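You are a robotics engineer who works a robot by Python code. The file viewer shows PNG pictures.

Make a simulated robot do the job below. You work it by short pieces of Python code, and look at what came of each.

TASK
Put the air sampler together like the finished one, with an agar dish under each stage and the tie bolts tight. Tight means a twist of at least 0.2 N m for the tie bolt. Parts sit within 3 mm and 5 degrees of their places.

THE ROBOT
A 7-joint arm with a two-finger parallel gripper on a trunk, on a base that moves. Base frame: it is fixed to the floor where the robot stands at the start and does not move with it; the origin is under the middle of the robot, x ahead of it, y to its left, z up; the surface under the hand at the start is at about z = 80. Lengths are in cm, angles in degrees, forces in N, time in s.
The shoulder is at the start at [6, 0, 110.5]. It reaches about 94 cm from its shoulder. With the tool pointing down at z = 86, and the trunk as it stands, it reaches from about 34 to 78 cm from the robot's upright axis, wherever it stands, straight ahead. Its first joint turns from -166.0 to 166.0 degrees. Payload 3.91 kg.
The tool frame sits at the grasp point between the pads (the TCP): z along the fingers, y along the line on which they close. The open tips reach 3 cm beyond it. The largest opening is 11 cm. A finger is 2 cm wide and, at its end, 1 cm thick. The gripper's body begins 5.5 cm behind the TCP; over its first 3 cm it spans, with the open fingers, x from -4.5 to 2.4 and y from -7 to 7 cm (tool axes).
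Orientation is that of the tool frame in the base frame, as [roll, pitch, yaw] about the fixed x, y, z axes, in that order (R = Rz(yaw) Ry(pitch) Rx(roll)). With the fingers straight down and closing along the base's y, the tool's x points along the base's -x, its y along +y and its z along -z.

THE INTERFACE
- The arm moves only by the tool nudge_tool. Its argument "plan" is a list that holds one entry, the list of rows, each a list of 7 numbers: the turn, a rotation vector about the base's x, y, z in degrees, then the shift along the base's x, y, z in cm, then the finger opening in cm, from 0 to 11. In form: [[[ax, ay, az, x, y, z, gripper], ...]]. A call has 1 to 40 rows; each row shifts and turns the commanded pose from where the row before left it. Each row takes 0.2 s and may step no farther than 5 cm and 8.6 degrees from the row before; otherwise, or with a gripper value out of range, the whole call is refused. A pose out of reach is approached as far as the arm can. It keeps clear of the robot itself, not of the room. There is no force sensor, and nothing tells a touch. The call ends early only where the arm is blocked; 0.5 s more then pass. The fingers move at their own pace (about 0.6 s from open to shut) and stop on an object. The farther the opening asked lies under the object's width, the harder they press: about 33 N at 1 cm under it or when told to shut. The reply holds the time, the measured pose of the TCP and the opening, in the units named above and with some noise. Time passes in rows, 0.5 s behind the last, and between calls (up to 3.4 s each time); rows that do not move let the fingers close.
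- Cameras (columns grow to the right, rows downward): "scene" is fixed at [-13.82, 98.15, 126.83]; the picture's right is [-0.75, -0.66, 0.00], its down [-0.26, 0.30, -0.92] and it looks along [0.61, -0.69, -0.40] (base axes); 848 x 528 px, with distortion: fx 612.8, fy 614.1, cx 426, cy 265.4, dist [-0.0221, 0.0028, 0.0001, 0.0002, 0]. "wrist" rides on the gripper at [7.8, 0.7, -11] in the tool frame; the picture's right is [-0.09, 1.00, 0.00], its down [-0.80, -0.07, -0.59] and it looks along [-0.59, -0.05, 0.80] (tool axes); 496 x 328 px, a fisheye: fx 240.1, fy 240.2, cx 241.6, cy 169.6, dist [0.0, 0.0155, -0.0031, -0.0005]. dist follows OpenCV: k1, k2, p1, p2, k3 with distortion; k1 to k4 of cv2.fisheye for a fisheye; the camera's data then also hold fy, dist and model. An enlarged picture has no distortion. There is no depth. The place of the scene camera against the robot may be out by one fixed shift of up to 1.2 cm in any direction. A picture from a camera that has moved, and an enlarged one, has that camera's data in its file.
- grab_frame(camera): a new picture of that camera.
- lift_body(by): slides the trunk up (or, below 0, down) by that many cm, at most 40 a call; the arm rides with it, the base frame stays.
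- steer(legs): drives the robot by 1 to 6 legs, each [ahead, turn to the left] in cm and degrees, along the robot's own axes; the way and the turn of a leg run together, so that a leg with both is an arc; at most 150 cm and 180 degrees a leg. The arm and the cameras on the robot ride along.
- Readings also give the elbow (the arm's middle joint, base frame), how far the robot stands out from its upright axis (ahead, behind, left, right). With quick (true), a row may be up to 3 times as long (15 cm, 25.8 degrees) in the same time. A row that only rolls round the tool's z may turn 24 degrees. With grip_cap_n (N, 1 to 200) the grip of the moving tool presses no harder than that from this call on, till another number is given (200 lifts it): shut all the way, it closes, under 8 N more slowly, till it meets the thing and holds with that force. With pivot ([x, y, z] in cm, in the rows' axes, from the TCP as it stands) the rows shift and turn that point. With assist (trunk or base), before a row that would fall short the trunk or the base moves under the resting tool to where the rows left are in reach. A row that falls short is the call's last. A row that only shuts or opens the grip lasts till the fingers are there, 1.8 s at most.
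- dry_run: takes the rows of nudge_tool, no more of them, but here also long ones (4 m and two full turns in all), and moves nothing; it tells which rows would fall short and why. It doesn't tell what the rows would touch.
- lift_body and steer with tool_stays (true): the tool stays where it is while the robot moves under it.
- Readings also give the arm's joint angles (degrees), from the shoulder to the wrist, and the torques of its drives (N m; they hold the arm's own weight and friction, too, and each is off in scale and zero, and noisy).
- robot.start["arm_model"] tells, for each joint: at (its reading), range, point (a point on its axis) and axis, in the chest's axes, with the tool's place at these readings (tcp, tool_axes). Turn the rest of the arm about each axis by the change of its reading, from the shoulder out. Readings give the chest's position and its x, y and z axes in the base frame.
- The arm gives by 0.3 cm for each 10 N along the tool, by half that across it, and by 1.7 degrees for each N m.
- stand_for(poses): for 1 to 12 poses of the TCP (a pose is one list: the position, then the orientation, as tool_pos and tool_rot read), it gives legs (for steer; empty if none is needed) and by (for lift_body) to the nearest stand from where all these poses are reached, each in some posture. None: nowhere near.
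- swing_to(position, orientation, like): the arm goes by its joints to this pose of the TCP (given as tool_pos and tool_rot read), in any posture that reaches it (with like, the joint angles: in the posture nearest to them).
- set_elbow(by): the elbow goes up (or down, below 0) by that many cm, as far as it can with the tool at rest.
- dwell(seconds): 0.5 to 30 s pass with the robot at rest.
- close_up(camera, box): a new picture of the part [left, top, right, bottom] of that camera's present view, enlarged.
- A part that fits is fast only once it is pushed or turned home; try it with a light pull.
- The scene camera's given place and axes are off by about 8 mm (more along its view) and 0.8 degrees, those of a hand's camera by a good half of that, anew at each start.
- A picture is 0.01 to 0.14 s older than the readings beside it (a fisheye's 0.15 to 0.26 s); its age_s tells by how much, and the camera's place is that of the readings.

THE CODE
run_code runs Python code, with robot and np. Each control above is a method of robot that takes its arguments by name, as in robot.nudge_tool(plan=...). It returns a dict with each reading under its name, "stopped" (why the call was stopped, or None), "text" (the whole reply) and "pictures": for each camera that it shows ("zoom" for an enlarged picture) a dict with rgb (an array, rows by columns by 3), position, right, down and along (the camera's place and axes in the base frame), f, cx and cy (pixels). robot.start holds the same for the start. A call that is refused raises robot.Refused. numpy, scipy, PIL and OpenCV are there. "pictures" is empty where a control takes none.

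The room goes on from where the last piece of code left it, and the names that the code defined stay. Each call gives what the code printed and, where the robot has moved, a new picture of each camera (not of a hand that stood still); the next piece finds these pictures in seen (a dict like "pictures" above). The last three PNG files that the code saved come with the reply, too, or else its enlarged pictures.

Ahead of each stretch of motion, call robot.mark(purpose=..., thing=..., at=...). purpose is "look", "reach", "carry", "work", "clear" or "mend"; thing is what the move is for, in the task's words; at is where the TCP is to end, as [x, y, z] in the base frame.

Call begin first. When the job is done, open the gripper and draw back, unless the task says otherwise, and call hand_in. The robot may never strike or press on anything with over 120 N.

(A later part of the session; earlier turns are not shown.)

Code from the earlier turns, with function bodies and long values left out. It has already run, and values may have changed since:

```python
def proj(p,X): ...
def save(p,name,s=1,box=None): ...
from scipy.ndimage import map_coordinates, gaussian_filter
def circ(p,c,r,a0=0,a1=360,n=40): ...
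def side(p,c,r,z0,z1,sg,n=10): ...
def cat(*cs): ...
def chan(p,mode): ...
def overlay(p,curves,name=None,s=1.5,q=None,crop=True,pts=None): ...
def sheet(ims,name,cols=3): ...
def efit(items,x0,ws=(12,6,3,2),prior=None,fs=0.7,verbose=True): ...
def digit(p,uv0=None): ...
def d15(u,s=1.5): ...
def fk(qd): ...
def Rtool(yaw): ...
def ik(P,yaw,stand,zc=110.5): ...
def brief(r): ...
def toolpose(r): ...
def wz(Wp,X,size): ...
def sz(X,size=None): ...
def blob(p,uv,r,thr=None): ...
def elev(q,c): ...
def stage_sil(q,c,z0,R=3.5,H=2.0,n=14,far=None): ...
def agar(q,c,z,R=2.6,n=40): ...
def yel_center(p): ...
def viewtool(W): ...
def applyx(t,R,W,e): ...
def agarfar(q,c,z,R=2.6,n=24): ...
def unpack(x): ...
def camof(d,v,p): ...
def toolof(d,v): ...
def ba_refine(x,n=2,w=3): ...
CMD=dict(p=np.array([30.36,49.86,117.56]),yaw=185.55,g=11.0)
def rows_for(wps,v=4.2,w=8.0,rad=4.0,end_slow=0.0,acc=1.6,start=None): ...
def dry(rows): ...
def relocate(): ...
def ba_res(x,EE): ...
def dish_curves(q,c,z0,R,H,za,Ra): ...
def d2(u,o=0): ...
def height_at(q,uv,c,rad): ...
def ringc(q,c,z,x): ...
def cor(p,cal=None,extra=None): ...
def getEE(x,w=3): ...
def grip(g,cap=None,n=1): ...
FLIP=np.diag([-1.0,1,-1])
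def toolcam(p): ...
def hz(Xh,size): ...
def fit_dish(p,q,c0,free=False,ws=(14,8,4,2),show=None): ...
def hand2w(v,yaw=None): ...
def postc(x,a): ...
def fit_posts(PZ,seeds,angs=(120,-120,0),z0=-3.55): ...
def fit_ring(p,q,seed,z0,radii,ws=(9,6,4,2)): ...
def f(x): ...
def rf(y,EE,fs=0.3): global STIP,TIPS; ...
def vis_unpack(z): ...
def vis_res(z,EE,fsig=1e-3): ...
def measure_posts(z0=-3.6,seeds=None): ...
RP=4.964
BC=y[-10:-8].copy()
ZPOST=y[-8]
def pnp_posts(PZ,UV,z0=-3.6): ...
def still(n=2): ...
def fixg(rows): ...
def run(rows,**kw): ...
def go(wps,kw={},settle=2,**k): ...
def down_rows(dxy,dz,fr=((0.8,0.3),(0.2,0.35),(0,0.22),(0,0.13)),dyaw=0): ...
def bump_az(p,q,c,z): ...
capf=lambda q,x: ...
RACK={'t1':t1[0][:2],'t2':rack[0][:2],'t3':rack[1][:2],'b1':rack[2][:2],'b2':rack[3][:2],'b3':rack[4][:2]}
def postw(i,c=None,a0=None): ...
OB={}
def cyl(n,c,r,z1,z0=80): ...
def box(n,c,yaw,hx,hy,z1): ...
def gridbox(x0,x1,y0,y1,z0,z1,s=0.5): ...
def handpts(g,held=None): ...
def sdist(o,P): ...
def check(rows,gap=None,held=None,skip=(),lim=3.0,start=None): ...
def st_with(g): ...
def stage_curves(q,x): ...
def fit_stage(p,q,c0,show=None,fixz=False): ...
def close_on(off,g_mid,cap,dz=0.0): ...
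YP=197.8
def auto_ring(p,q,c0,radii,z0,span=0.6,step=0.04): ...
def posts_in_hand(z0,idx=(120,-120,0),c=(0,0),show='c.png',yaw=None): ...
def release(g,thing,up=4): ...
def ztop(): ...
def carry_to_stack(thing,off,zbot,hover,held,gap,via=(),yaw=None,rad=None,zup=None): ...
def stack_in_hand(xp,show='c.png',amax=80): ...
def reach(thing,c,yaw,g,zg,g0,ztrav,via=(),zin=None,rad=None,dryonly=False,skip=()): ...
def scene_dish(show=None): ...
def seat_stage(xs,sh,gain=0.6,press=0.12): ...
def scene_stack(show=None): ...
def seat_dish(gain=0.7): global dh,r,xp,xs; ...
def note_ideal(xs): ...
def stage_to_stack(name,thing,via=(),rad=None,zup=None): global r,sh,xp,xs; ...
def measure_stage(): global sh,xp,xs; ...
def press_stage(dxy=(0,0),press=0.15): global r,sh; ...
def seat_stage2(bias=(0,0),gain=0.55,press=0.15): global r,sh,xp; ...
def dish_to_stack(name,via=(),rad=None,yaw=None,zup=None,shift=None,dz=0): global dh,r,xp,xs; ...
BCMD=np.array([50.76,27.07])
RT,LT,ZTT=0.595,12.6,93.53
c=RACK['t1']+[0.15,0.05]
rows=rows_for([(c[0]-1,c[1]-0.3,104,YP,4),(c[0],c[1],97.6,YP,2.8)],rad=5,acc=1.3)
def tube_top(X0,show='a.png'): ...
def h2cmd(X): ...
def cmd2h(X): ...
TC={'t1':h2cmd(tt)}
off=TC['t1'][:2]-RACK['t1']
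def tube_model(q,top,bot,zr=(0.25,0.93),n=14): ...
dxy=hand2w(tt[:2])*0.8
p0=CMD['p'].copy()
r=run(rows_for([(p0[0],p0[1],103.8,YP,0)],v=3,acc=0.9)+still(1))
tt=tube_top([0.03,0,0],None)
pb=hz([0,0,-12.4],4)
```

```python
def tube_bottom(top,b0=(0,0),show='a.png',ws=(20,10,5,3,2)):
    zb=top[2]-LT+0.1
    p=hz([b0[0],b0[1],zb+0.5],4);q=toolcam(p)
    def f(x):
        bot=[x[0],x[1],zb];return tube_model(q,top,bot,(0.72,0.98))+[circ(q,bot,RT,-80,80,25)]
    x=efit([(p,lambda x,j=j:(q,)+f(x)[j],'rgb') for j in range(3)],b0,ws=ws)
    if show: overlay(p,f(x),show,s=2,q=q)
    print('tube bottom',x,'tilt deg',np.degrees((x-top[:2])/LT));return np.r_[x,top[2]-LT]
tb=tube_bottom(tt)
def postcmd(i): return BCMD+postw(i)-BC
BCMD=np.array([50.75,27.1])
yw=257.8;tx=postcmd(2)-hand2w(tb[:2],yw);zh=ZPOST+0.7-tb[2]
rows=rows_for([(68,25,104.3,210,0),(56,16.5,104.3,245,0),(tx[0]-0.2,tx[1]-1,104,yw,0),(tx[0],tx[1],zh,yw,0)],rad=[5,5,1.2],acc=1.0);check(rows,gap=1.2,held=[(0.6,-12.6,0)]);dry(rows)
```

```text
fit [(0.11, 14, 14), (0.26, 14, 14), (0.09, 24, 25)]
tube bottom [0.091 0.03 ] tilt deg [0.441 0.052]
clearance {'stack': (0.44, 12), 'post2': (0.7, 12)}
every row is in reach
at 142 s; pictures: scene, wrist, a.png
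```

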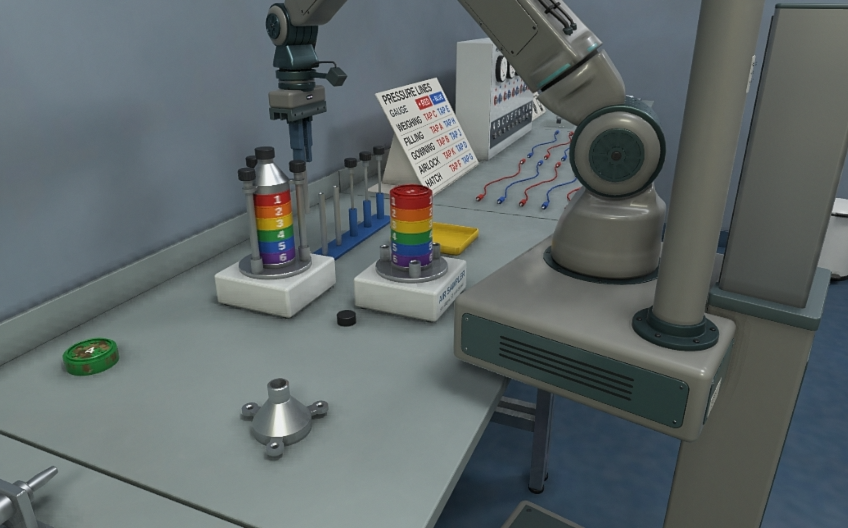

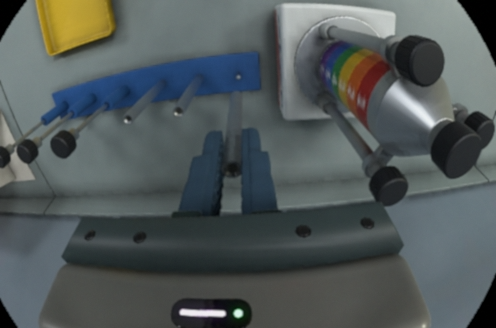

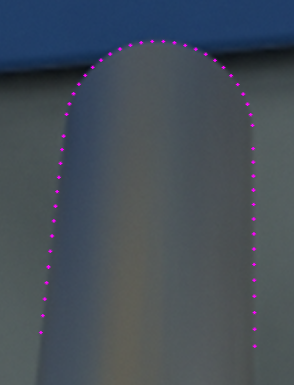

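```python
tx=postcmd(2)+[0.08,0.05]-hand2w(tb[:2],yw);zh=ZPOST+0.85-tb[2]
rows=rows_for([(68,25,104.3,210,0),(56,16.5,104.3,245,0),(tx[0]-0.2,tx[1]-1,104,yw,0),(tx[0],tx[1],zh,yw,0)],rad=[5,5,1.2],acc=1.0)
r=run(rows+still(3))
tt=tube_top(tt,None);tb=tube_bottom(tt,tb[:2],'a.png',ws=(6,4,2))
save(hz([0,0,-13.5],4),'b.png',2);save(sz([*postw(2),90]),'c.png',1.3)
```

```text
stopped None t 145.0 pos [49.7, 22.13, 102.51] rot [-179.7, -0.1, -102.3] gap 1.15 q [-8.7, 4.1, -15.3, 138.0, 1.4, 37.7, -79.9] tau [0.21, -9.04, -0.43, -6.77, 0.03, 0.07, -0.02] chest [12.71, 21.9, 110.55] base [12.61, 22.02, 5.6]
  cmd [ 49.794  22.202 102.546] 257.8 meas-cmd [-0.094 -0.072 -0.036] -0.1 rows 16
fit [(0.13, 29, 36), (0.25, 31, 36)]
fit [(0.12, 29, 36), (0.22, 31, 36)]
tube top [-0.016  0.021  0.023] at given z [-0.006  0.02   0.595  0.476]
fit [(0.08, 14, 14), (0.23, 12, 14), (0.1, 25, 25)]
tube bottom [0.088 0.03 ] tilt deg [0.475 0.038]
at 145 s; pictures: scene, wrist, a.png, b.png, c.png
```

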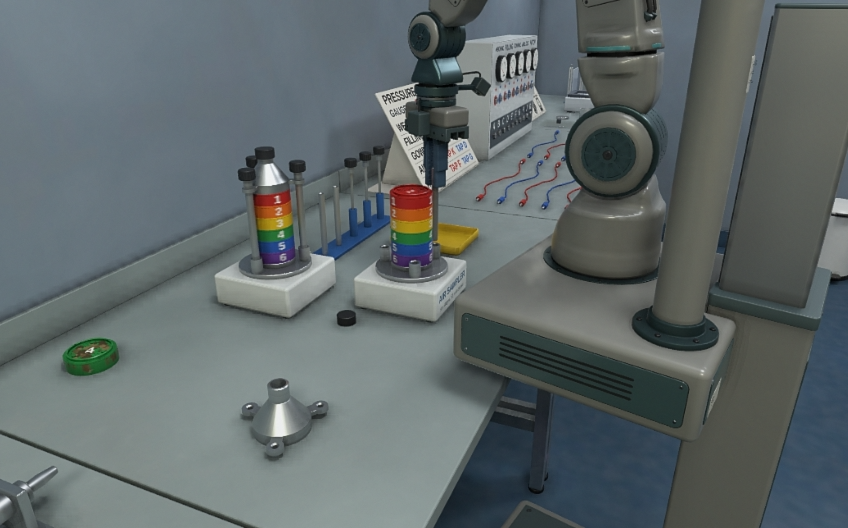

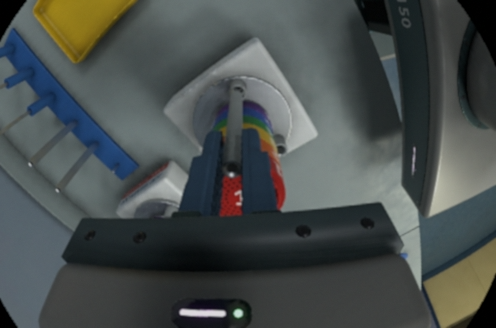

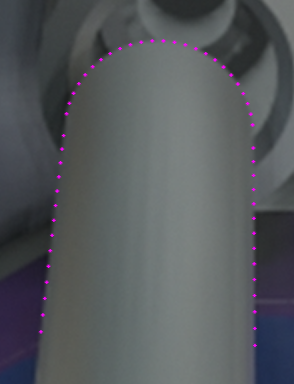

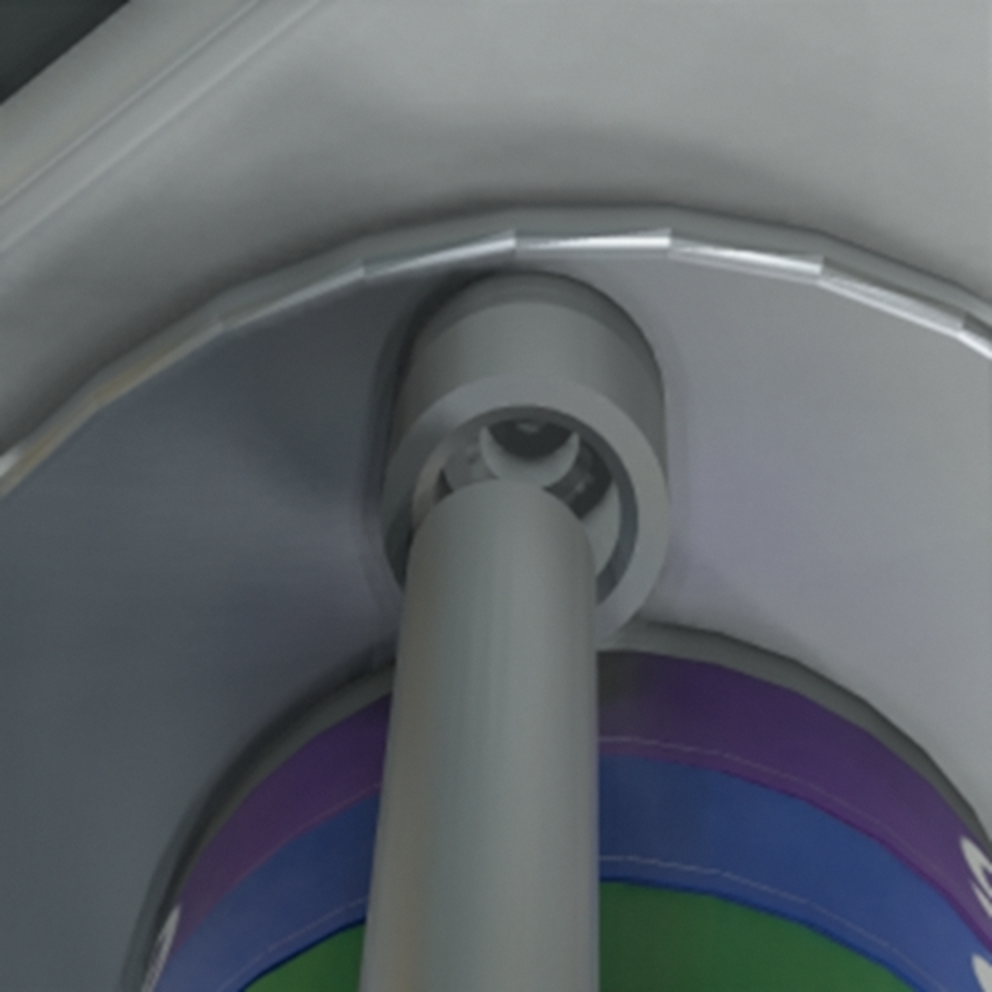

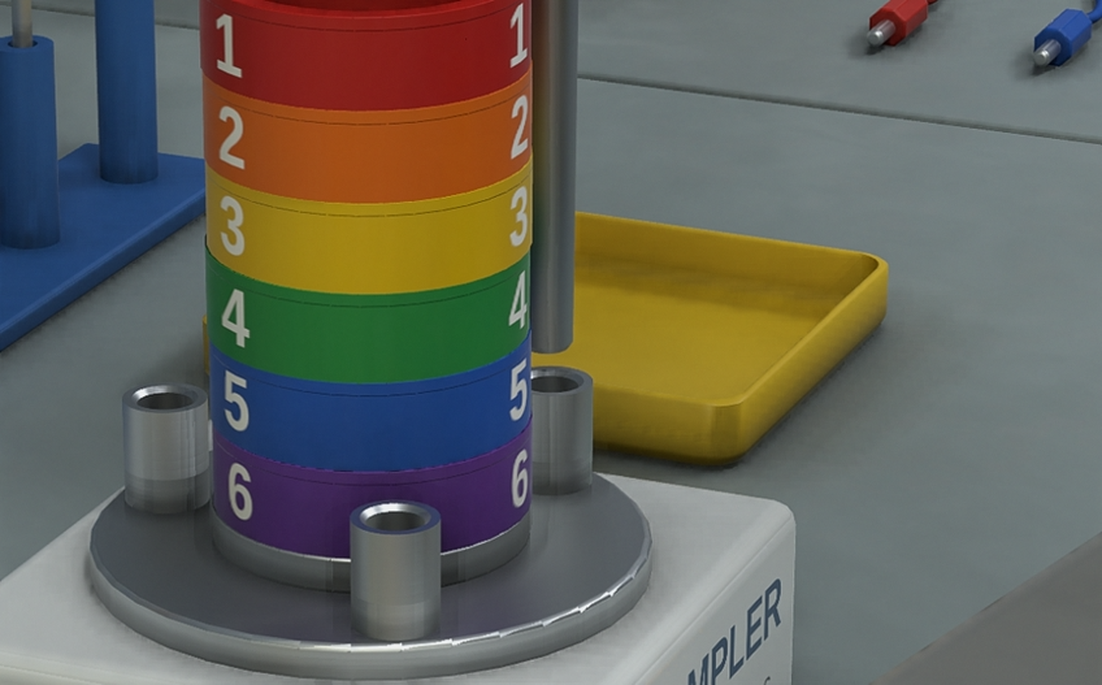

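```python
def ring_search(p,q,c0,radii,z0,a,span=0.5,step=0.025,n=25):
    A=chan(p,'gray')[...,0];gy,gx=np.gradient(A);best=(-1,)
    X,T=cat(*[circ(q,[c0[0],c0[1],z0],rr,-a,a,n) for rr in radii])
    uv=proj(q,X);t=proj(q,X+0.01*T)-uv;t/=np.linalg.norm(t,axis=1)[:,None]
    for dx in np.arange(-span,span+1e-6,step):
        for dy in np.arange(-span,span+1e-6,step):
            uv=proj(q,X+[dx,dy,0]).T[::-1]
            g=np.abs(map_coordinates(gx,uv,order=1)*t[:,1]-map_coordinates(gy,uv,order=1)*t[:,0])
            sc=np.sqrt(g.clip(0,6)).mean()
            if sc>best[0]: best=(sc,c0[0]+dx,c0[1]+dy)
    return best[1:]
def socket_in_hand(show='a.png',a=80):
    z0=ZPOST-(CMD['p'][2]+r['tool_pos'][2])/2-0.02
    p=hz([0,0,z0],3.5);q=toolcam(p);c=ring_search(p,q,tb[:2],[0.925,0.725],z0,a)
    f=lambda x:[circ(q,[x[0],x[1],z0],rr,-a,a,30) for rr in (0.925,0.725)]
    x=efit([(p,lambda x,j=j:(q,)+f(x)[j],'rgb') for j in (0,1)],c,ws=(4,3,2))
    if show: overlay(p,f(x),show,s=2.5,q=q)
    print('socket',x,z0,'tube-socket',tb[:2]-x,'above',tb[2]-z0);return np.r_[x,z0]
def scene_tube(i,zr,sides=(1,-1),show=None):
    "sideways offset (to the left, as the scene camera sees it) of a tube from its post's axis"
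    c=postw(i);p=sz([*c,np.mean(zr)],max(zr[1]-zr[0]+2,10));q=cor(p);v=c-q['position'][:2];v/=np.linalg.norm(v);n=np.array([-v[1],v[0]])
    def f(x):
        out=[]
        for sg in sides:
            X,T=side(q,c,RT,*zr,sg,20);s=(X[:,2]-zr[0])/(zr[1]-zr[0]);X[:,:2]+=np.outer(x[0]*(1-s)+x[1]*s,n);out.append((X,T))
        return cat(*out)
    x=efit([(p,lambda x:(q,)+f(x),'rgb')],[0,0],ws=(12,6,3,2))
    print('scene sideways at z',zr,x,'direction',n,'in hand axes',hand2w(n,360-CMD['yaw']))
    if show: overlay(p,[f(x)],show,s=2,q=q)
    return x
so=socket_in_hand();scene_tube(2,(90.3,93),(1,),'b.png')
```

```text
fit [(0.36, 26, 30), (0.39, 30, 30)]
socket [0.059 0.168] -13.442824094682894 tube-socket [ 0.029 -0.138] above 0.8658456448269263
fit [(0.11, 20, 20)]
scene sideways at z (90.3, 93) [0.118 0.091] direction [0.769 0.639] in hand axes [ 0.787 -0.617]
at 145 s; pictures: a.png, b.png
```

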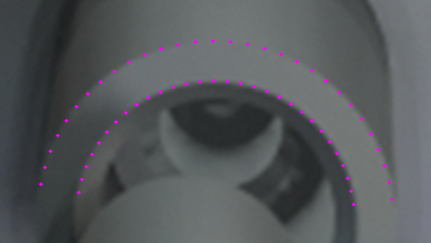

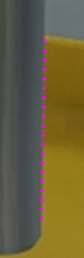

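```python
def enter(off,above,depth,gain=0.75):
    dxy=hand2w(off)*gain
    a=above
    rows=[[0,0,0,dxy[0]*0.8,dxy[1]*0.8,-0.35*a,None],[0,0,0,dxy[0]*0.2,dxy[1]*0.2,-0.35*a,None],[0,0,0,0,0,-0.3*a,None]]
    n=max(int(np.ceil(depth/0.25)),1);rows+=[[0,0,0,0,0,-depth/n,None]]*n
    return run(rows+still(2))
r=enter(so[:2]-tb[:2],tb[2]-so[2],0.5)
tt=tube_top(tt,None);so=socket_in_hand();save(sz([*postw(2),90]),'c.png',1.3)
```

```text
stopped None t 146.5 pos [49.66, 22.1, 101.14] rot [-179.6, -0.3, -102.3] gap 1.15 q [-8.4, 6.0, -15.2, 139.0, 2.3, 35.0, -80.8] tau [-0.18, -9.89, -0.11, -6.72, -0.01, 0.07, 0.01] chest [12.72, 21.9, 110.54] base [12.61, 22.02, 5.6]
  cmd [ 49.688  22.203 101.18 ] 257.8 meas-cmd [-0.028 -0.103 -0.04 ] -0.1 rows 7
fit [(0.17, 27, 36), (0.14, 31, 36)]
fit [(0.2, 26, 36), (0.16, 31, 36)]
tube top [-0.016  0.019  0.023] at given z [-0.016  0.019  0.594  0.475]
fit [(0.31, 24, 30), (0.32, 28, 30)]
socket [0.055 0.086] -12.074901272269447 tube-socket [ 0.033 -0.057] above -0.5020771775865214
at 147 s; pictures: scene, wrist, a.png, c.png
```

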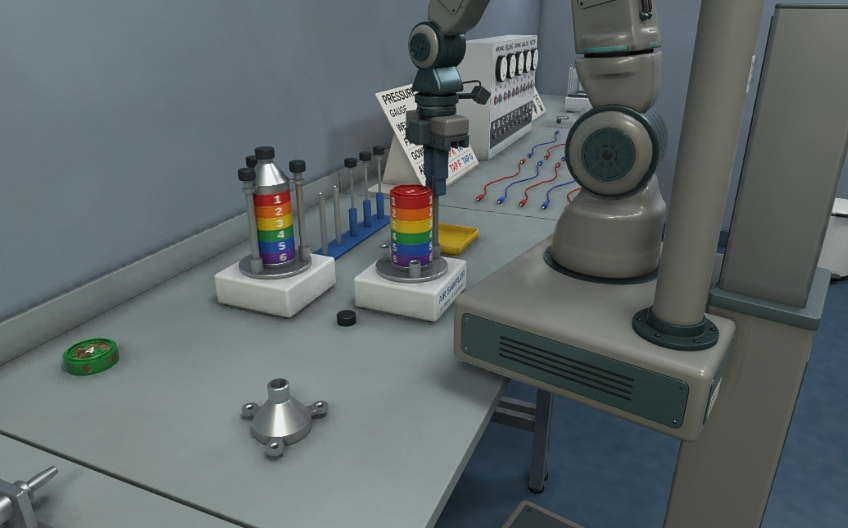

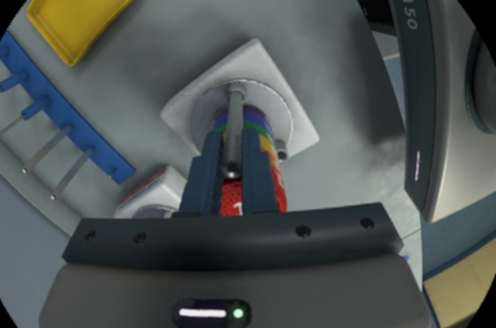

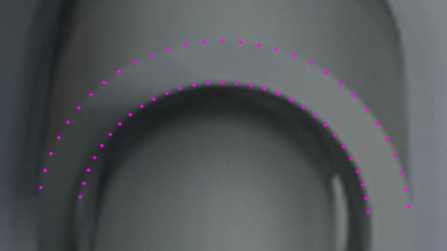

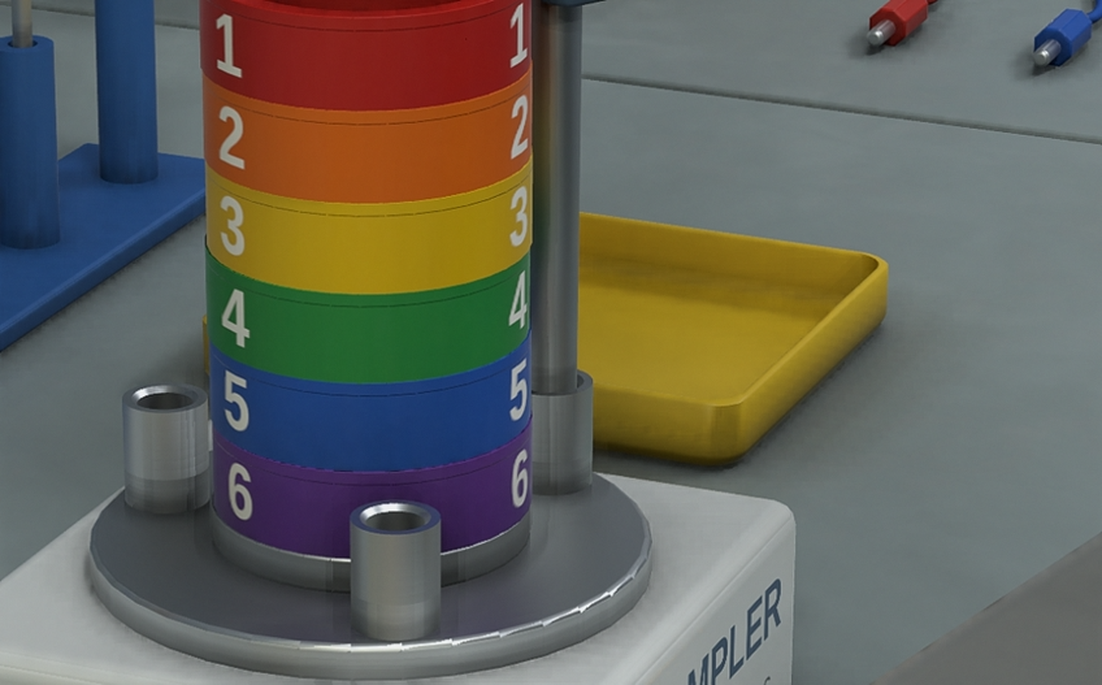

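```python
robot.mark(purpose='work',thing='spacer tube',at=[CMD['p'][0],CMD['p'][1],100.2])
dxy=hand2w([0,0.03])
r=run([[0,0,0,dxy[0],dxy[1],-0.4,None],[0,0,0,0,0,-0.4,None],[0,0,0,0,0,-0.3,None],[0,0,0,0,0,-0.2,None]]+still(2))
tt=tube_top(tt,None);so=socket_in_hand();save(sz([*postw(2),96],14),'c.png',1.3)
```

```text
stopped None t 147.8 pos [49.58, 22.04, 100.02] rot [-179.6, -0.3, -102.2] gap 1.15 q [-8.0, 7.5, -14.9, 139.5, 3.1, 33.0, -81.6] tau [0.44, -7.6, -0.54, -3.31, -0.18, 0.19, -0.01] chest [12.69, 21.92, 110.56] base [12.61, 22.02, 5.6]
  cmd [49.659 22.209 99.88 ] 257.8 meas-cmd [-0.079 -0.169  0.14 ] 0.0 rows 6
fit [(0.2, 28, 36), (0.17, 31, 36)]
fit [(0.16, 28, 36), (0.17, 31, 36)]
tube top [-0.01   0.018  0.016] at given z [-0.016  0.019  0.594  0.475]
fit [(0.42, 25, 30), (0.22, 29, 30)]
socket [0.    0.059] -10.864901272269439 tube-socket [ 0.088 -0.029] above -1.7120771775865293
at 148 s; pictures: scene, wrist, a.png, c.png
```

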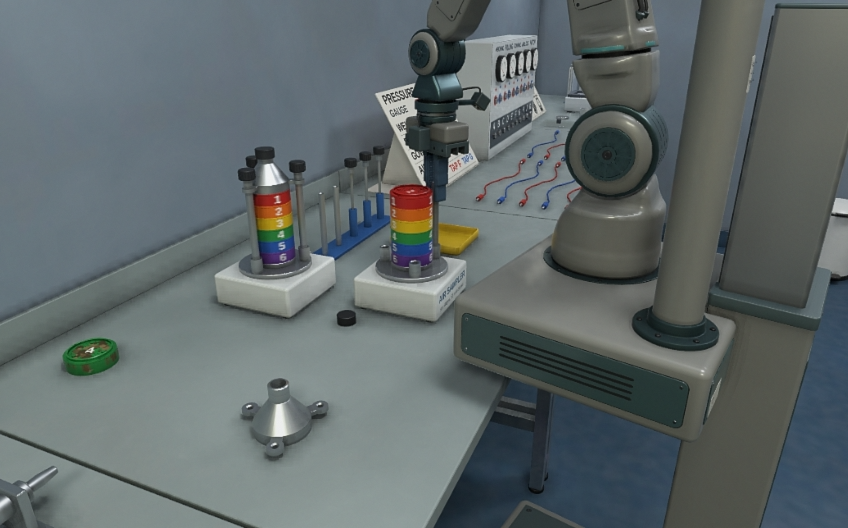

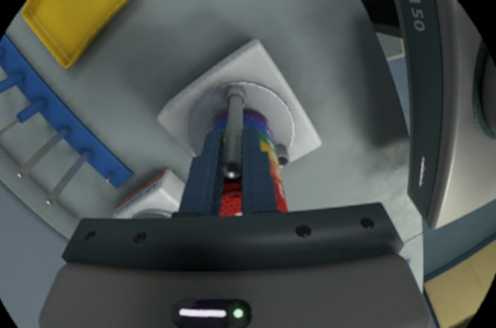

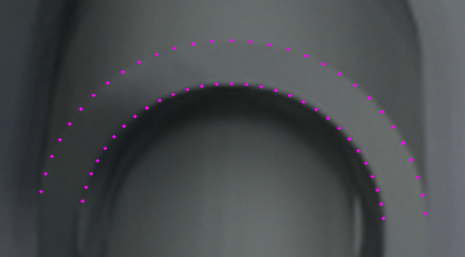

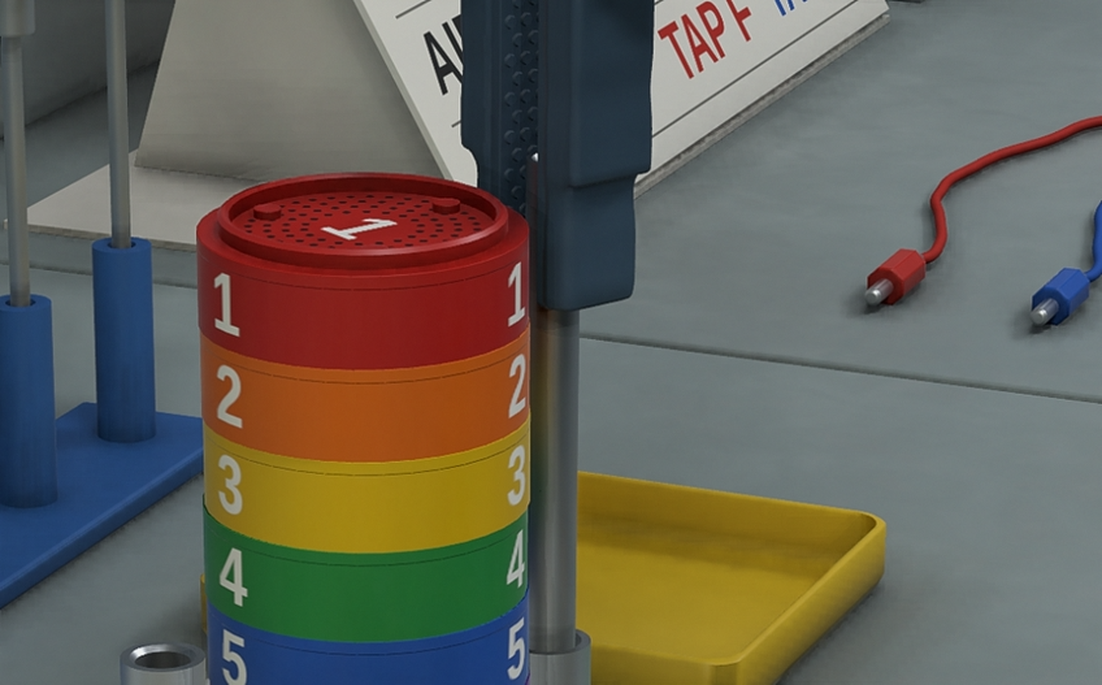

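```python
cyl('tube2',postw(2),0.6,100.25)
c=TC['t2'][:2]+[0.03,0.03];p0=CMD['p'].copy()
wps=[(p0[0],p0[1],105.5,257.8,2.6),(c[0]-1.5,c[1]-0.3,104.5,YP,2.8),(c[0],c[1],99,YP,2.8),(c[0],c[1],93.55,YP,2.6)]
st=st_with(2.6);rows=rows_for(wps,start=st,rad=[2,4,2],end_slow=0.3);check(rows,start=st);dry(rows)
r=release(2.6,'spacer tube',5)
robot.mark(purpose='reach',thing='spacer tube',at=[c[0],c[1],93.55])
r=run(rows+still(2))
tt=tube_top([0,0,0])
def scene_tubetop(i,show='b.png'):
    c=postw(i);p=sz([*c,100]);q=cor(p);v=c-q['position'][:2];v/=np.linalg.norm(v);n=np.array([-v[1],v[0]])
    def f(x):
        cc=[*(c+x[0]*n),x[1]];return [circ(q,cc,RT,100,260,14),circ(q,cc,0.474,0,340,18),cat(side(q,cc,RT,x[1]-0.7,x[1]-0.1,1,6),side(q,cc,RT,x[1]-0.7,x[1]-0.1,-1,6))]
    x=efit([(p,lambda x:(q,)+f(x)[2],'rgb')],[0,100.25],ws=(16,8,3),prior=lambda x:[(x[1]-100.25)/0.01],verbose=False)
    x=efit([(p,lambda x,j=j:(q,)+f(x)[j],'rgb') for j in range(3)],x,ws=(5,3,2));print('tube',i,'top sideways, z',x)
    if show: overlay(p,f(x),show,s=6,q=q)
    return x
scene_tubetop(2)
```

```text
clearance {'stack': (0.52, 0), 'tube2': (0.53, 2), 't2': (0.53, 14), 't3': (2.07, 13)}
every row is in reach
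stopped None t 148.6 pos [49.66, 22.06, 99.84] rot [-179.6, -0.3, -102.2] gap 2.62 q [-8.0, 7.8, -14.9, 139.8, 3.3, 32.5, -81.8] tau [0.35, -10.35, -0.64, -5.66, 0.1, -0.03, -0.07] chest [12.72, 21.9, 110.54] base [12.61, 22.02, 5.6]
  cmd [49.659 22.209 99.88 ] 257.8 meas-cmd [ 0.001 -0.149 -0.04 ] 0.0 rows 1
stopped None t 152.1 pos [76.6, 24.47, 93.44] rot [-179.7, 0.0, -162.1] gap 2.62 q [-10.3, 47.0, -21.1, 87.2, 19.9, 49.4, -29.9] tau [-0.17, -23.73, -2.43, -6.52, 0.05, 0.0, -0.07] chest [12.71, 21.89, 110.65] base [12.61, 22.02, 5.6]
  cmd [76.761 24.625 93.55 ] 197.8 meas-cmd [-0.161 -0.155 -0.11 ] 0.1 rows 17
fit [(0.09, 35, 36), (0.11, 36, 36)]
fit [(0.16, 34, 36), (0.09, 36, 36)]
tube top [0.033 0.069 0.005] at given z [0.036 0.068 0.594 0.475]
fit [(0.51, 9, 14), (0.82, 10, 18), (0.12, 9, 12)]
tube 2 top sideways, z [  0.014 100.144]
at 152 s; pictures: scene, wrist, a.png, b.png
```

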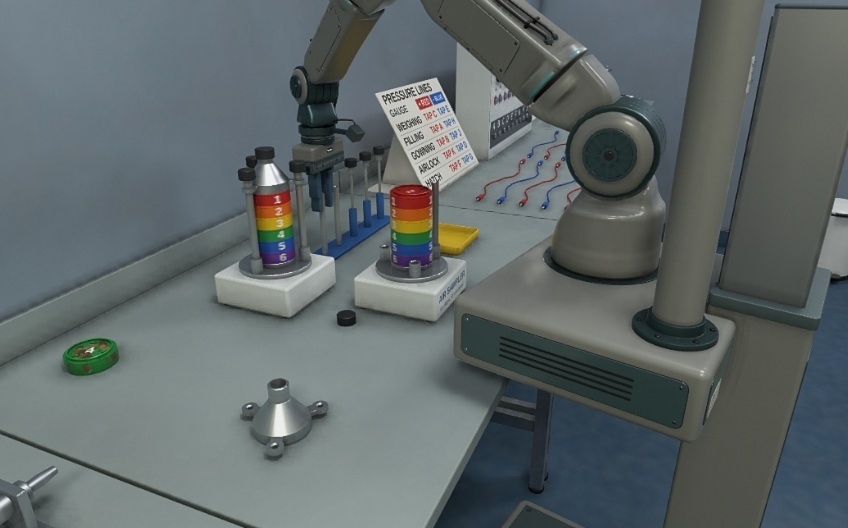

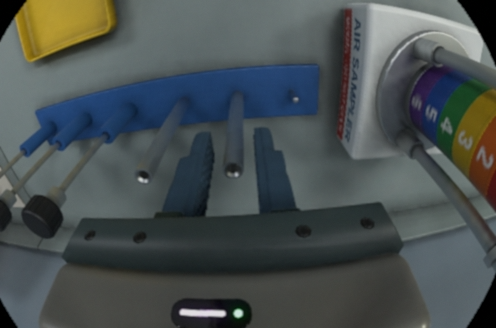

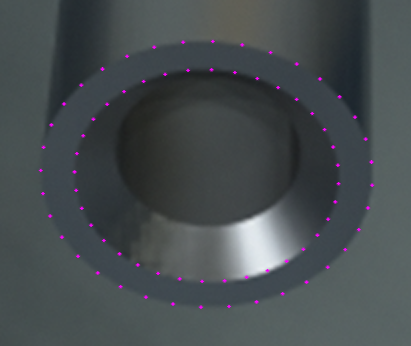

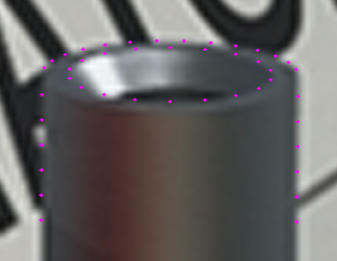

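```python
def carry_tube(name,i,yw,via,rad,shift=None,offs=(0.0,0.05)):
    global r,tt,tb,so
    r=grip(0,25) if shift is None else close_on(shift,1.9,25)
    assert 1.0<r['finger_gap']<1.3
    tt=tube_top([0.02,0,0],None);OB.pop(name,None)
    tb=tube_bottom(tt,(0,0),None)
    p0=CMD['p'].copy();tx=postcmd(i)+offs-hand2w(tb[:2],yw);zh=ZPOST+0.8-tb[2]
    out=(postw(i)-BC)/RP
    rows=rows_for([(p0[0],p0[1],104.3,CMD['yaw'],0)]+via+[(tx[0]+out[0],tx[1]+out[1],104,yw,0),(tx[0],tx[1],zh,yw,0)],rad=rad,acc=1.0)
    check(rows,gap=1.2,held=[(0.6,-12.6,0)]);dry(rows)
    robot.mark(purpose='carry',thing='spacer tube',at=[tx[0],tx[1],100.1])
    r=run(rows+still(3))
    tt=tube_top(tt,None);tb=tube_bottom(tt,tb[:2],'b.png',ws=(12,6,4,2));so=socket_in_hand()
carry_tube('t2',1,137.8,[(62,29.5,104.3,172,0),(52.5,35.8,104.3,145,0)],[5,5,4,1.2])
scene_tube(1,(90.3,96),(1,-1),'c.png')
```

```text
stopped None t 153.1 pos [76.62, 24.5, 93.49] rot [-179.7, 0.0, -162.1] gap 1.13 q [-10.3, 46.9, -21.1, 87.2, 19.9, 49.5, -29.9] tau [-0.16, -22.97, -2.62, -7.05, -0.04, 0.1, 0.0] chest [12.71, 21.88, 110.65] base [12.61, 22.02, 5.6]
  cmd [76.761 24.625 93.55 ] 197.8 meas-cmd [-0.141 -0.125 -0.06 ] 0.1 rows 1
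fit [(0.11, 32, 36), (0.06, 35, 36)]
fit [(0.19, 31, 36), (0.12, 35, 36)]
tube top [0.057 0.012 0.014] at given z [0.068 0.01  0.595 0.475]
fit [(0.13, 14, 14), (0.32, 14, 14), (0.08, 25, 25)]
tube bottom [0.069 0.048] tilt deg [0.051 0.161]
clearance {'stack': (0.62, 15), 'post1': (0.79, 15), 't3': (2.78, 0)}
every row is in reach
stopped None t 157.0 pos [46.99, 30.28, 102.48] rot [-179.6, -0.2, 138.0] gap 1.11 q [-49.3, 2.9, -40.1, 140.3, 2.8, 38.0, 54.4] tau [-0.03, -7.26, -0.28, -6.29, 0.03, 0.09, -0.06] chest [12.7, 21.88, 110.64] base [12.61, 22.02, 5.6]
  cmd [ 46.988  30.493 102.491] 137.8 meas-cmd [ 0.002 -0.213 -0.011] 0.2 rows 19
fit [(0.15, 28, 36), (0.16, 31, 36)]
fit [(0.17, 28, 36), (0.26, 31, 36)]
tube top [0.044 0.017 0.01 ] at given z [0.041 0.017 0.594 0.475]
fit [(0.18, 13, 14), (0.21, 14, 14), (0.12, 25, 25)]
tube bottom [0.053 0.022] tilt deg [0.04  0.023]
fit [(0.51, 25, 30), (0.2, 28, 30)]
socket [-0.021  0.128] -13.400423452937137 tube-socket [ 0.074 -0.106] above 0.8103028764911429
fit [(0.09, 40, 40)]
scene sideways at z (90.3, 96) [-0.078 -0.04 ] direction [0.746 0.665] in hand axes [0.106 0.994]
at 157 s; pictures: scene, wrist, b.png, a.png, c.png
```

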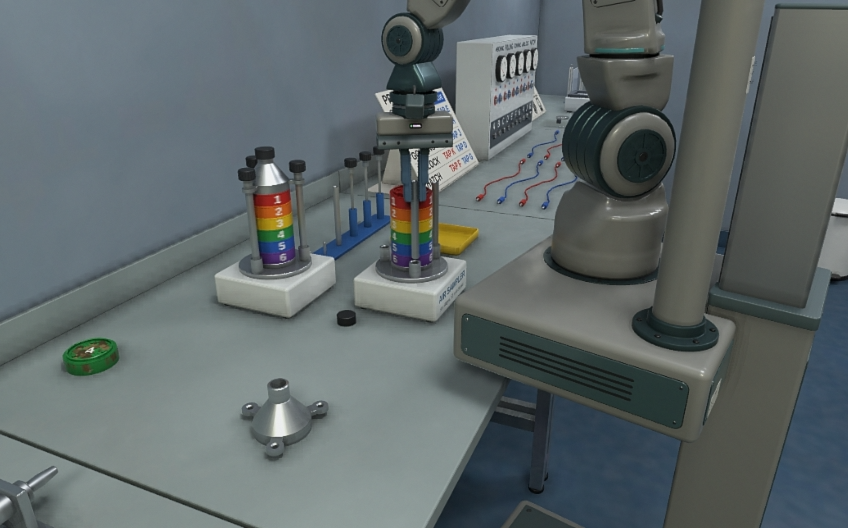

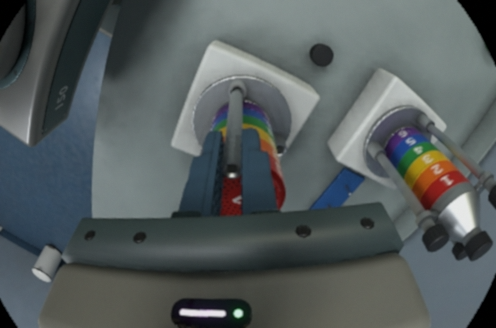

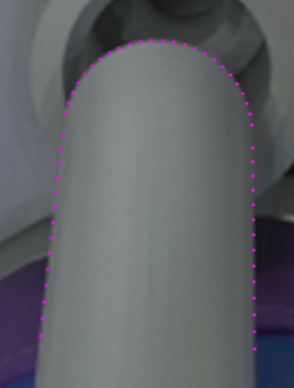

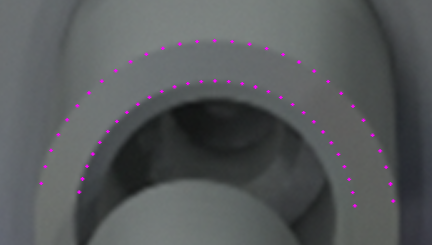

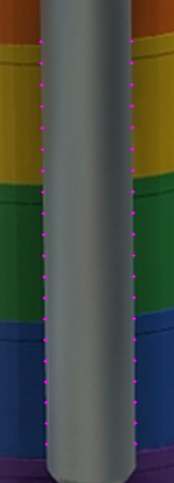

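```python
def insert_tube(i):
    global r,tt,so
    tau0=np.array(r['joint torques']);z0=tt[2]
    r=enter(so[:2]-tb[:2],tb[2]-so[2],0.5)
    tt=tube_top(tt,None);so=socket_in_hand();dt=np.array(r['joint torques'])-tau0;print('dtau',dt)
    if abs(tt[2]-z0)>0.08 or dt[3]>1.8 or np.linalg.norm(tb[:2]-so[:2])>0.13: print('NOT ENTERED');return
    robot.mark(purpose='work',thing='spacer tube',at=[CMD['p'][0],CMD['p'][1],100.1])
    dxy=hand2w(so[:2]-tb[:2])*0.4
    r=run([[0,0,0,dxy[0],dxy[1],-0.4,None],[0,0,0,0,0,-0.4,None],[0,0,0,0,0,-0.3,None],[0,0,0,0,0,-0.2,None]]+still(2))
    tt=tube_top(tt,None);print('dtau',np.array(r['joint torques'])-tau0);save(sz([*postw(i),95],14),'c.png',1.3)
insert_tube(1)
```

```text
stopped None t 158.5 pos [46.93, 30.53, 101.13] rot [-179.7, 0.0, 138.2] gap 1.11 q [-48.8, 4.9, -39.6, 141.2, 5.1, 35.4, 52.6] tau [0.3, -7.08, -0.1, -5.94, 0.12, 0.22, 0.0] chest [12.71, 21.88, 110.64] base [12.61, 22.02, 5.6]
  cmd [ 47.     30.589 101.18 ] 137.8 meas-cmd [-0.07  -0.059 -0.05 ] 0.4 rows 7
fit [(0.14, 28, 36), (0.16, 30, 36)]
fit [(0.12, 28, 36), (0.19, 30, 36)]
tube top [0.032 0.018 0.023] at given z [0.042 0.017 0.595 0.475]
fit [(0.35, 26, 30), (0.23, 30, 30)]
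socket [0.097 0.042] -12.070272014691572 tube-socket [-0.044 -0.02 ] above -0.5198485617544222
dtau [0.33 0.18 0.18 0.35 0.09 0.13 0.06]
stopped None t 159.8 pos [46.91, 30.46, 100.11] rot [-179.8, -0.2, 138.1] gap 1.11 q [-47.5, 7.0, -39.0, 141.8, 8.1, 33.3, 49.4] tau [-0.2, -6.89, -0.21, -4.32, 0.17, 0.05, -0.09] chest [12.67, 21.87, 110.65] base [12.61, 22.02, 5.6]
  cmd [47.018 30.583 99.88 ] 137.8 meas-cmd [-0.108 -0.123  0.23 ] 0.3 rows 6
fit [(0.13, 28, 36), (0.23, 30, 36)]
fit [(0.2, 28, 36), (0.19, 28, 36)]
tube top [0.022 0.017 0.033] at given z [0.029 0.016 0.594 0.476]
dtau [-0.17  0.37  0.07  1.97  0.14 -0.04 -0.03]
at 160 s; pictures: scene, wrist, a.png, c.png
```

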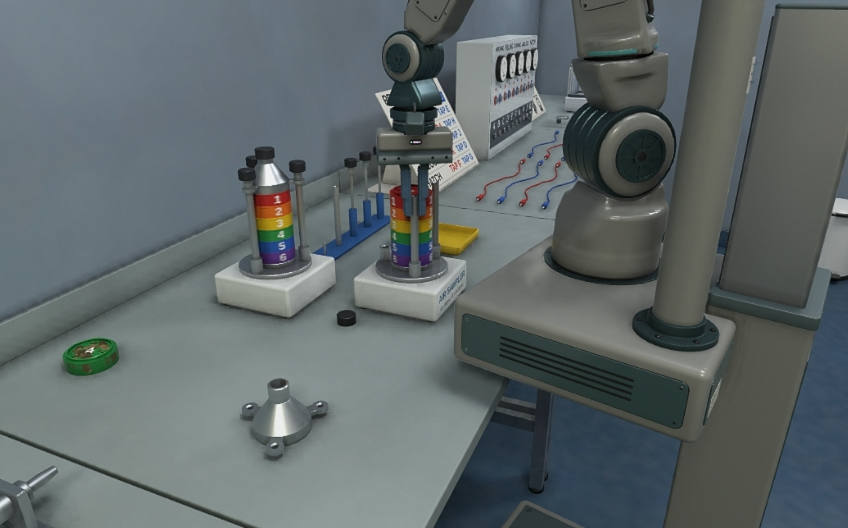

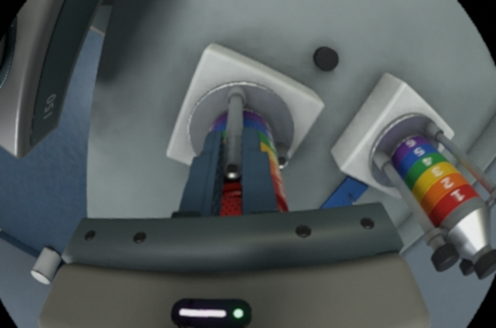

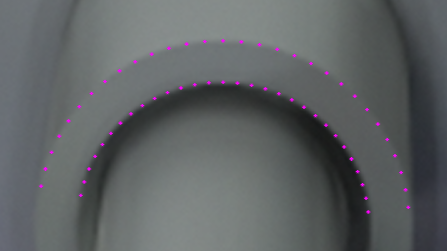

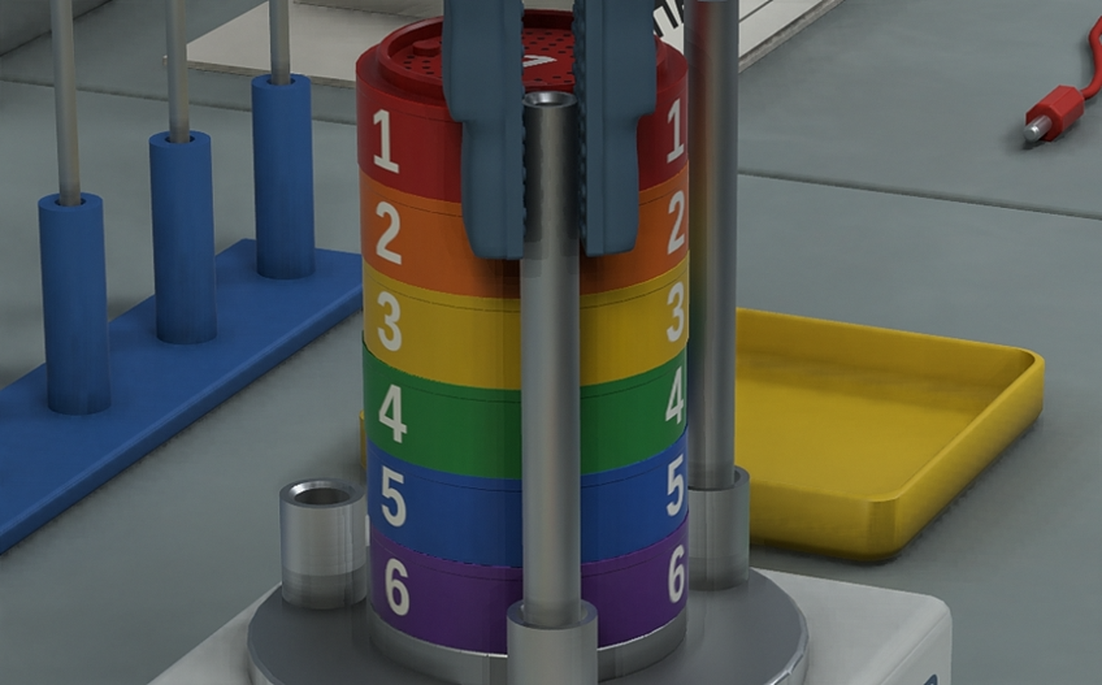

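```python
scene_tubetop(1,'b.png');cyl('tube1',postw(1),0.6,100.2)
c=TC['t3'][:2]+[0.05,0.05];p0=CMD['p'].copy();Y3=120
wps=[(p0[0],p0[1],105.6,137.8,2.6),(c[0]-1.5,c[1]+0.5,105,Y3,2.8),(c[0],c[1],99,Y3,2.8),(c[0],c[1],93.55,Y3,2.8)]
st=st_with(2.6);rows=rows_for(wps,start=st,rad=[2,4,2],end_slow=0.3);check(rows,start=st);dry(rows)
r=release(2.6,'spacer tube',5)
robot.mark(purpose='reach',thing='spacer tube',at=[c[0],c[1],93.55])
r=run(rows+still(2))
tt=tube_top([0,0,0])
scene_tubetop(1,'c.png')
```

```text
fit [(1.21, 4, 14), (0.61, 12, 18), (1.16, 6, 12)]
tube 1 top sideways, z [ -0.107 100.147]
clearance {'tube1': (0.48, 1), 't3': (0.51, 14), 'stack': (0.72, 0), 'b1': (1.19, 14)}
every row is in reach
stopped None t 160.5 pos [46.91, 30.53, 99.93] rot [-179.8, -0.2, 138.0] gap 2.62 q [-47.3, 7.4, -38.9, 142.0, 8.6, 32.8, 48.9] tau [0.61, -7.33, -0.57, -5.82, 0.13, 0.02, -0.09] chest [12.69, 21.87, 110.63] base [12.61, 22.02, 5.6]
  cmd [47.018 30.583 99.88 ] 137.8 meas-cmd [-0.108 -0.053  0.05 ] 0.2 rows 1
stopped None t 164.1 pos [78.58, 19.29, 93.46] rot [-179.8, 0.0, 120.3] gap 2.77 q [-12.8, 53.0, -35.2, 81.9, 33.6, 56.1, 34.7] tau [-0.26, -24.15, -4.41, -6.25, 0.0, 0.06, -0.02] chest [12.7, 21.89, 110.66] base [12.61, 22.02, 5.6]
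  cmd [78.492 19.441 93.55 ] 120.0 meas-cmd [ 0.088 -0.151 -0.09 ] 0.3 rows 17
fit [(0.11, 35, 36), (0.15, 34, 36)]
fit [(0.15, 35, 36), (0.18, 33, 36)]
tube top [-0.058 -0.054  0.084] at given z [ 0.004 -0.064  0.599  0.48 ]
fit [(0.37, 8, 14), (0.97, 9, 18), (0.1, 12, 12)]
tube 1 top sideways, z [  0.012 100.131]
at 164 s; pictures: scene, wrist, b.png, a.png, c.png
```

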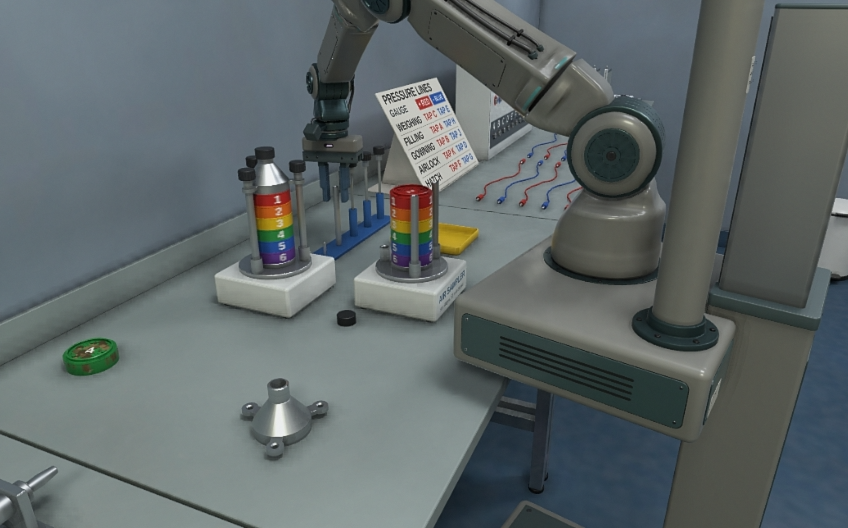

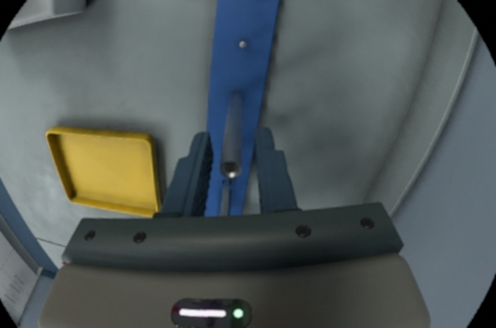

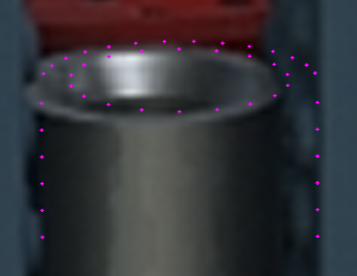

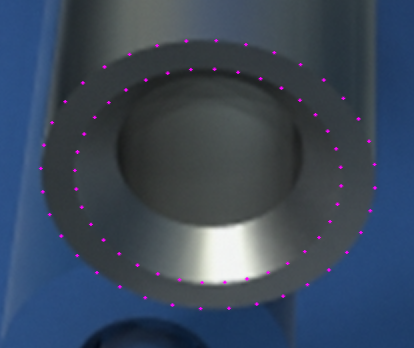

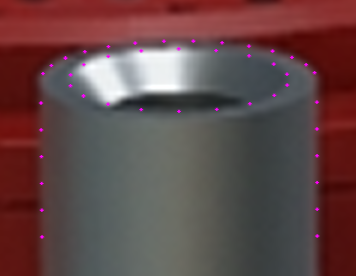

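```python
p0=CMD['p'].copy();tx=postcmd(0)
for yw in (17.8,25):
    rows=rows_for([(p0[0],p0[1],104.3,120,0),(66,24.8,104.3,62,0),(tx[0]+0.95,tx[1]+0.3,104,yw,0),(tx[0],tx[1],102.5,yw,0),(tx[0],tx[1],99.8,yw,0)],rad=[5,5,1.2,0.1],acc=1.0)
    check(rows,gap=1.2,held=[(0.6,-12.6,0)],skip=('t3','post0'));print(robot.dry_run(plan=[rows]))
```

```text
clearance {'plate': (0.5, 19), 'stack': (0.57, 19), 'b1': (1.37, 0), 'box': (1.5, 19)}
{'stopped': None, 'text': 'every row is in reach', 'every row is in reach': '', 'pictures': {}}
clearance {'plate': (0.5, 18), 'stack': (0.51, 18), 'b1': (1.37, 0), 'box': (1.5, 18)}
{'stopped': None, 'text': 'every row is in reach', 'every row is in reach': '', 'pictures': {}}
at 164 s; pictures: scene, wrist
```

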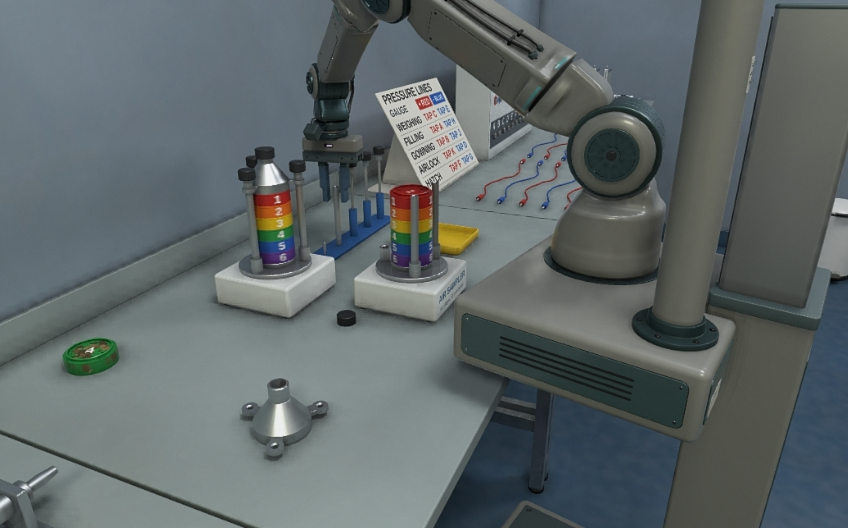

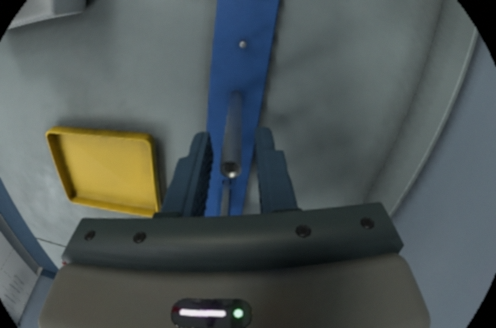

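```python
carry_tube('t3',0,21,[(66,24.8,104.3,62,0)],[5,5,1.2],offs=(0.0,0.08))
scene_tube(0,(90.3,96),(-1,),'c.png')
```

```text
stopped None t 165.1 pos [78.59, 19.3, 93.45] rot [-179.7, 0.0, 120.3] gap 1.1 q [-12.9, 53.0, -35.2, 81.8, 33.6, 56.1, 34.8] tau [-0.08, -22.89, -4.3, -7.01, -0.01, 0.12, 0.01] chest [12.71, 21.88, 110.66] base [12.61, 22.02, 5.6]
  cmd [78.492 19.441 93.55 ] 120.0 meas-cmd [ 0.098 -0.141 -0.1  ] 0.3 rows 1
fit [(0.15, 28, 36), (0.17, 32, 36)]
fit [(0.25, 28, 36), (0.29, 32, 36)]
tube top [0.012 0.021 0.055] at given z [0.053 0.016 0.596 0.478]
fit [(0.24, 14, 14), (0.3, 14, 14), (0.24, 24, 25)]
tube bottom [ 0.062 -0.026] tilt deg [ 0.227 -0.216]
clearance {'stack': (0.7, 18), 'post0': (0.75, 18), 'b1': (1.37, 0)}
every row is in reach
stopped None t 169.6 pos [55.57, 28.6, 102.47] rot [-179.9, -0.2, 21.2] gap 0.02 q [-64.9, 31.1, -74.6, 127.2, 40.0, 51.2, 129.5] tau [0.15, -10.88, -4.5, -6.14, 0.02, 0.05, -0.03] chest [12.71, 21.89, 110.67] base [12.61, 22.02, 5.6]
  cmd [ 55.543  28.699 102.45 ] 21.0 meas-cmd [ 0.027 -0.099  0.02 ] 0.2 rows 22
fit [(1.68, 6, 36), (0.71, 8, 36)]
fit [(1.23, 6, 36), (1.79, 5, 36)]
tube top [-0.801 -0.744  0.249] at given z [-0.682 -0.773  0.576  0.484]
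fit [(1.39, 2, 14), (0.57, 3, 14), (1.24, 8, 25)]
tube bottom [ 0.121 -0.04 ] tilt deg [4.195 3.202]
fit [(0.53, 24, 30), (0.44, 27, 30)]
socket [0.105 0.005] -13.375234424959903 tube-socket [ 0.017 -0.046] above 1.02430847139866
fit [(0.51, 10, 20)]
scene sideways at z (90.3, 96) [ 0.183 -0.043] direction [0.711 0.703] in hand axes [-0.916 -0.402]
at 170 s; pictures: scene, wrist, b.png, a.png, c.png
```

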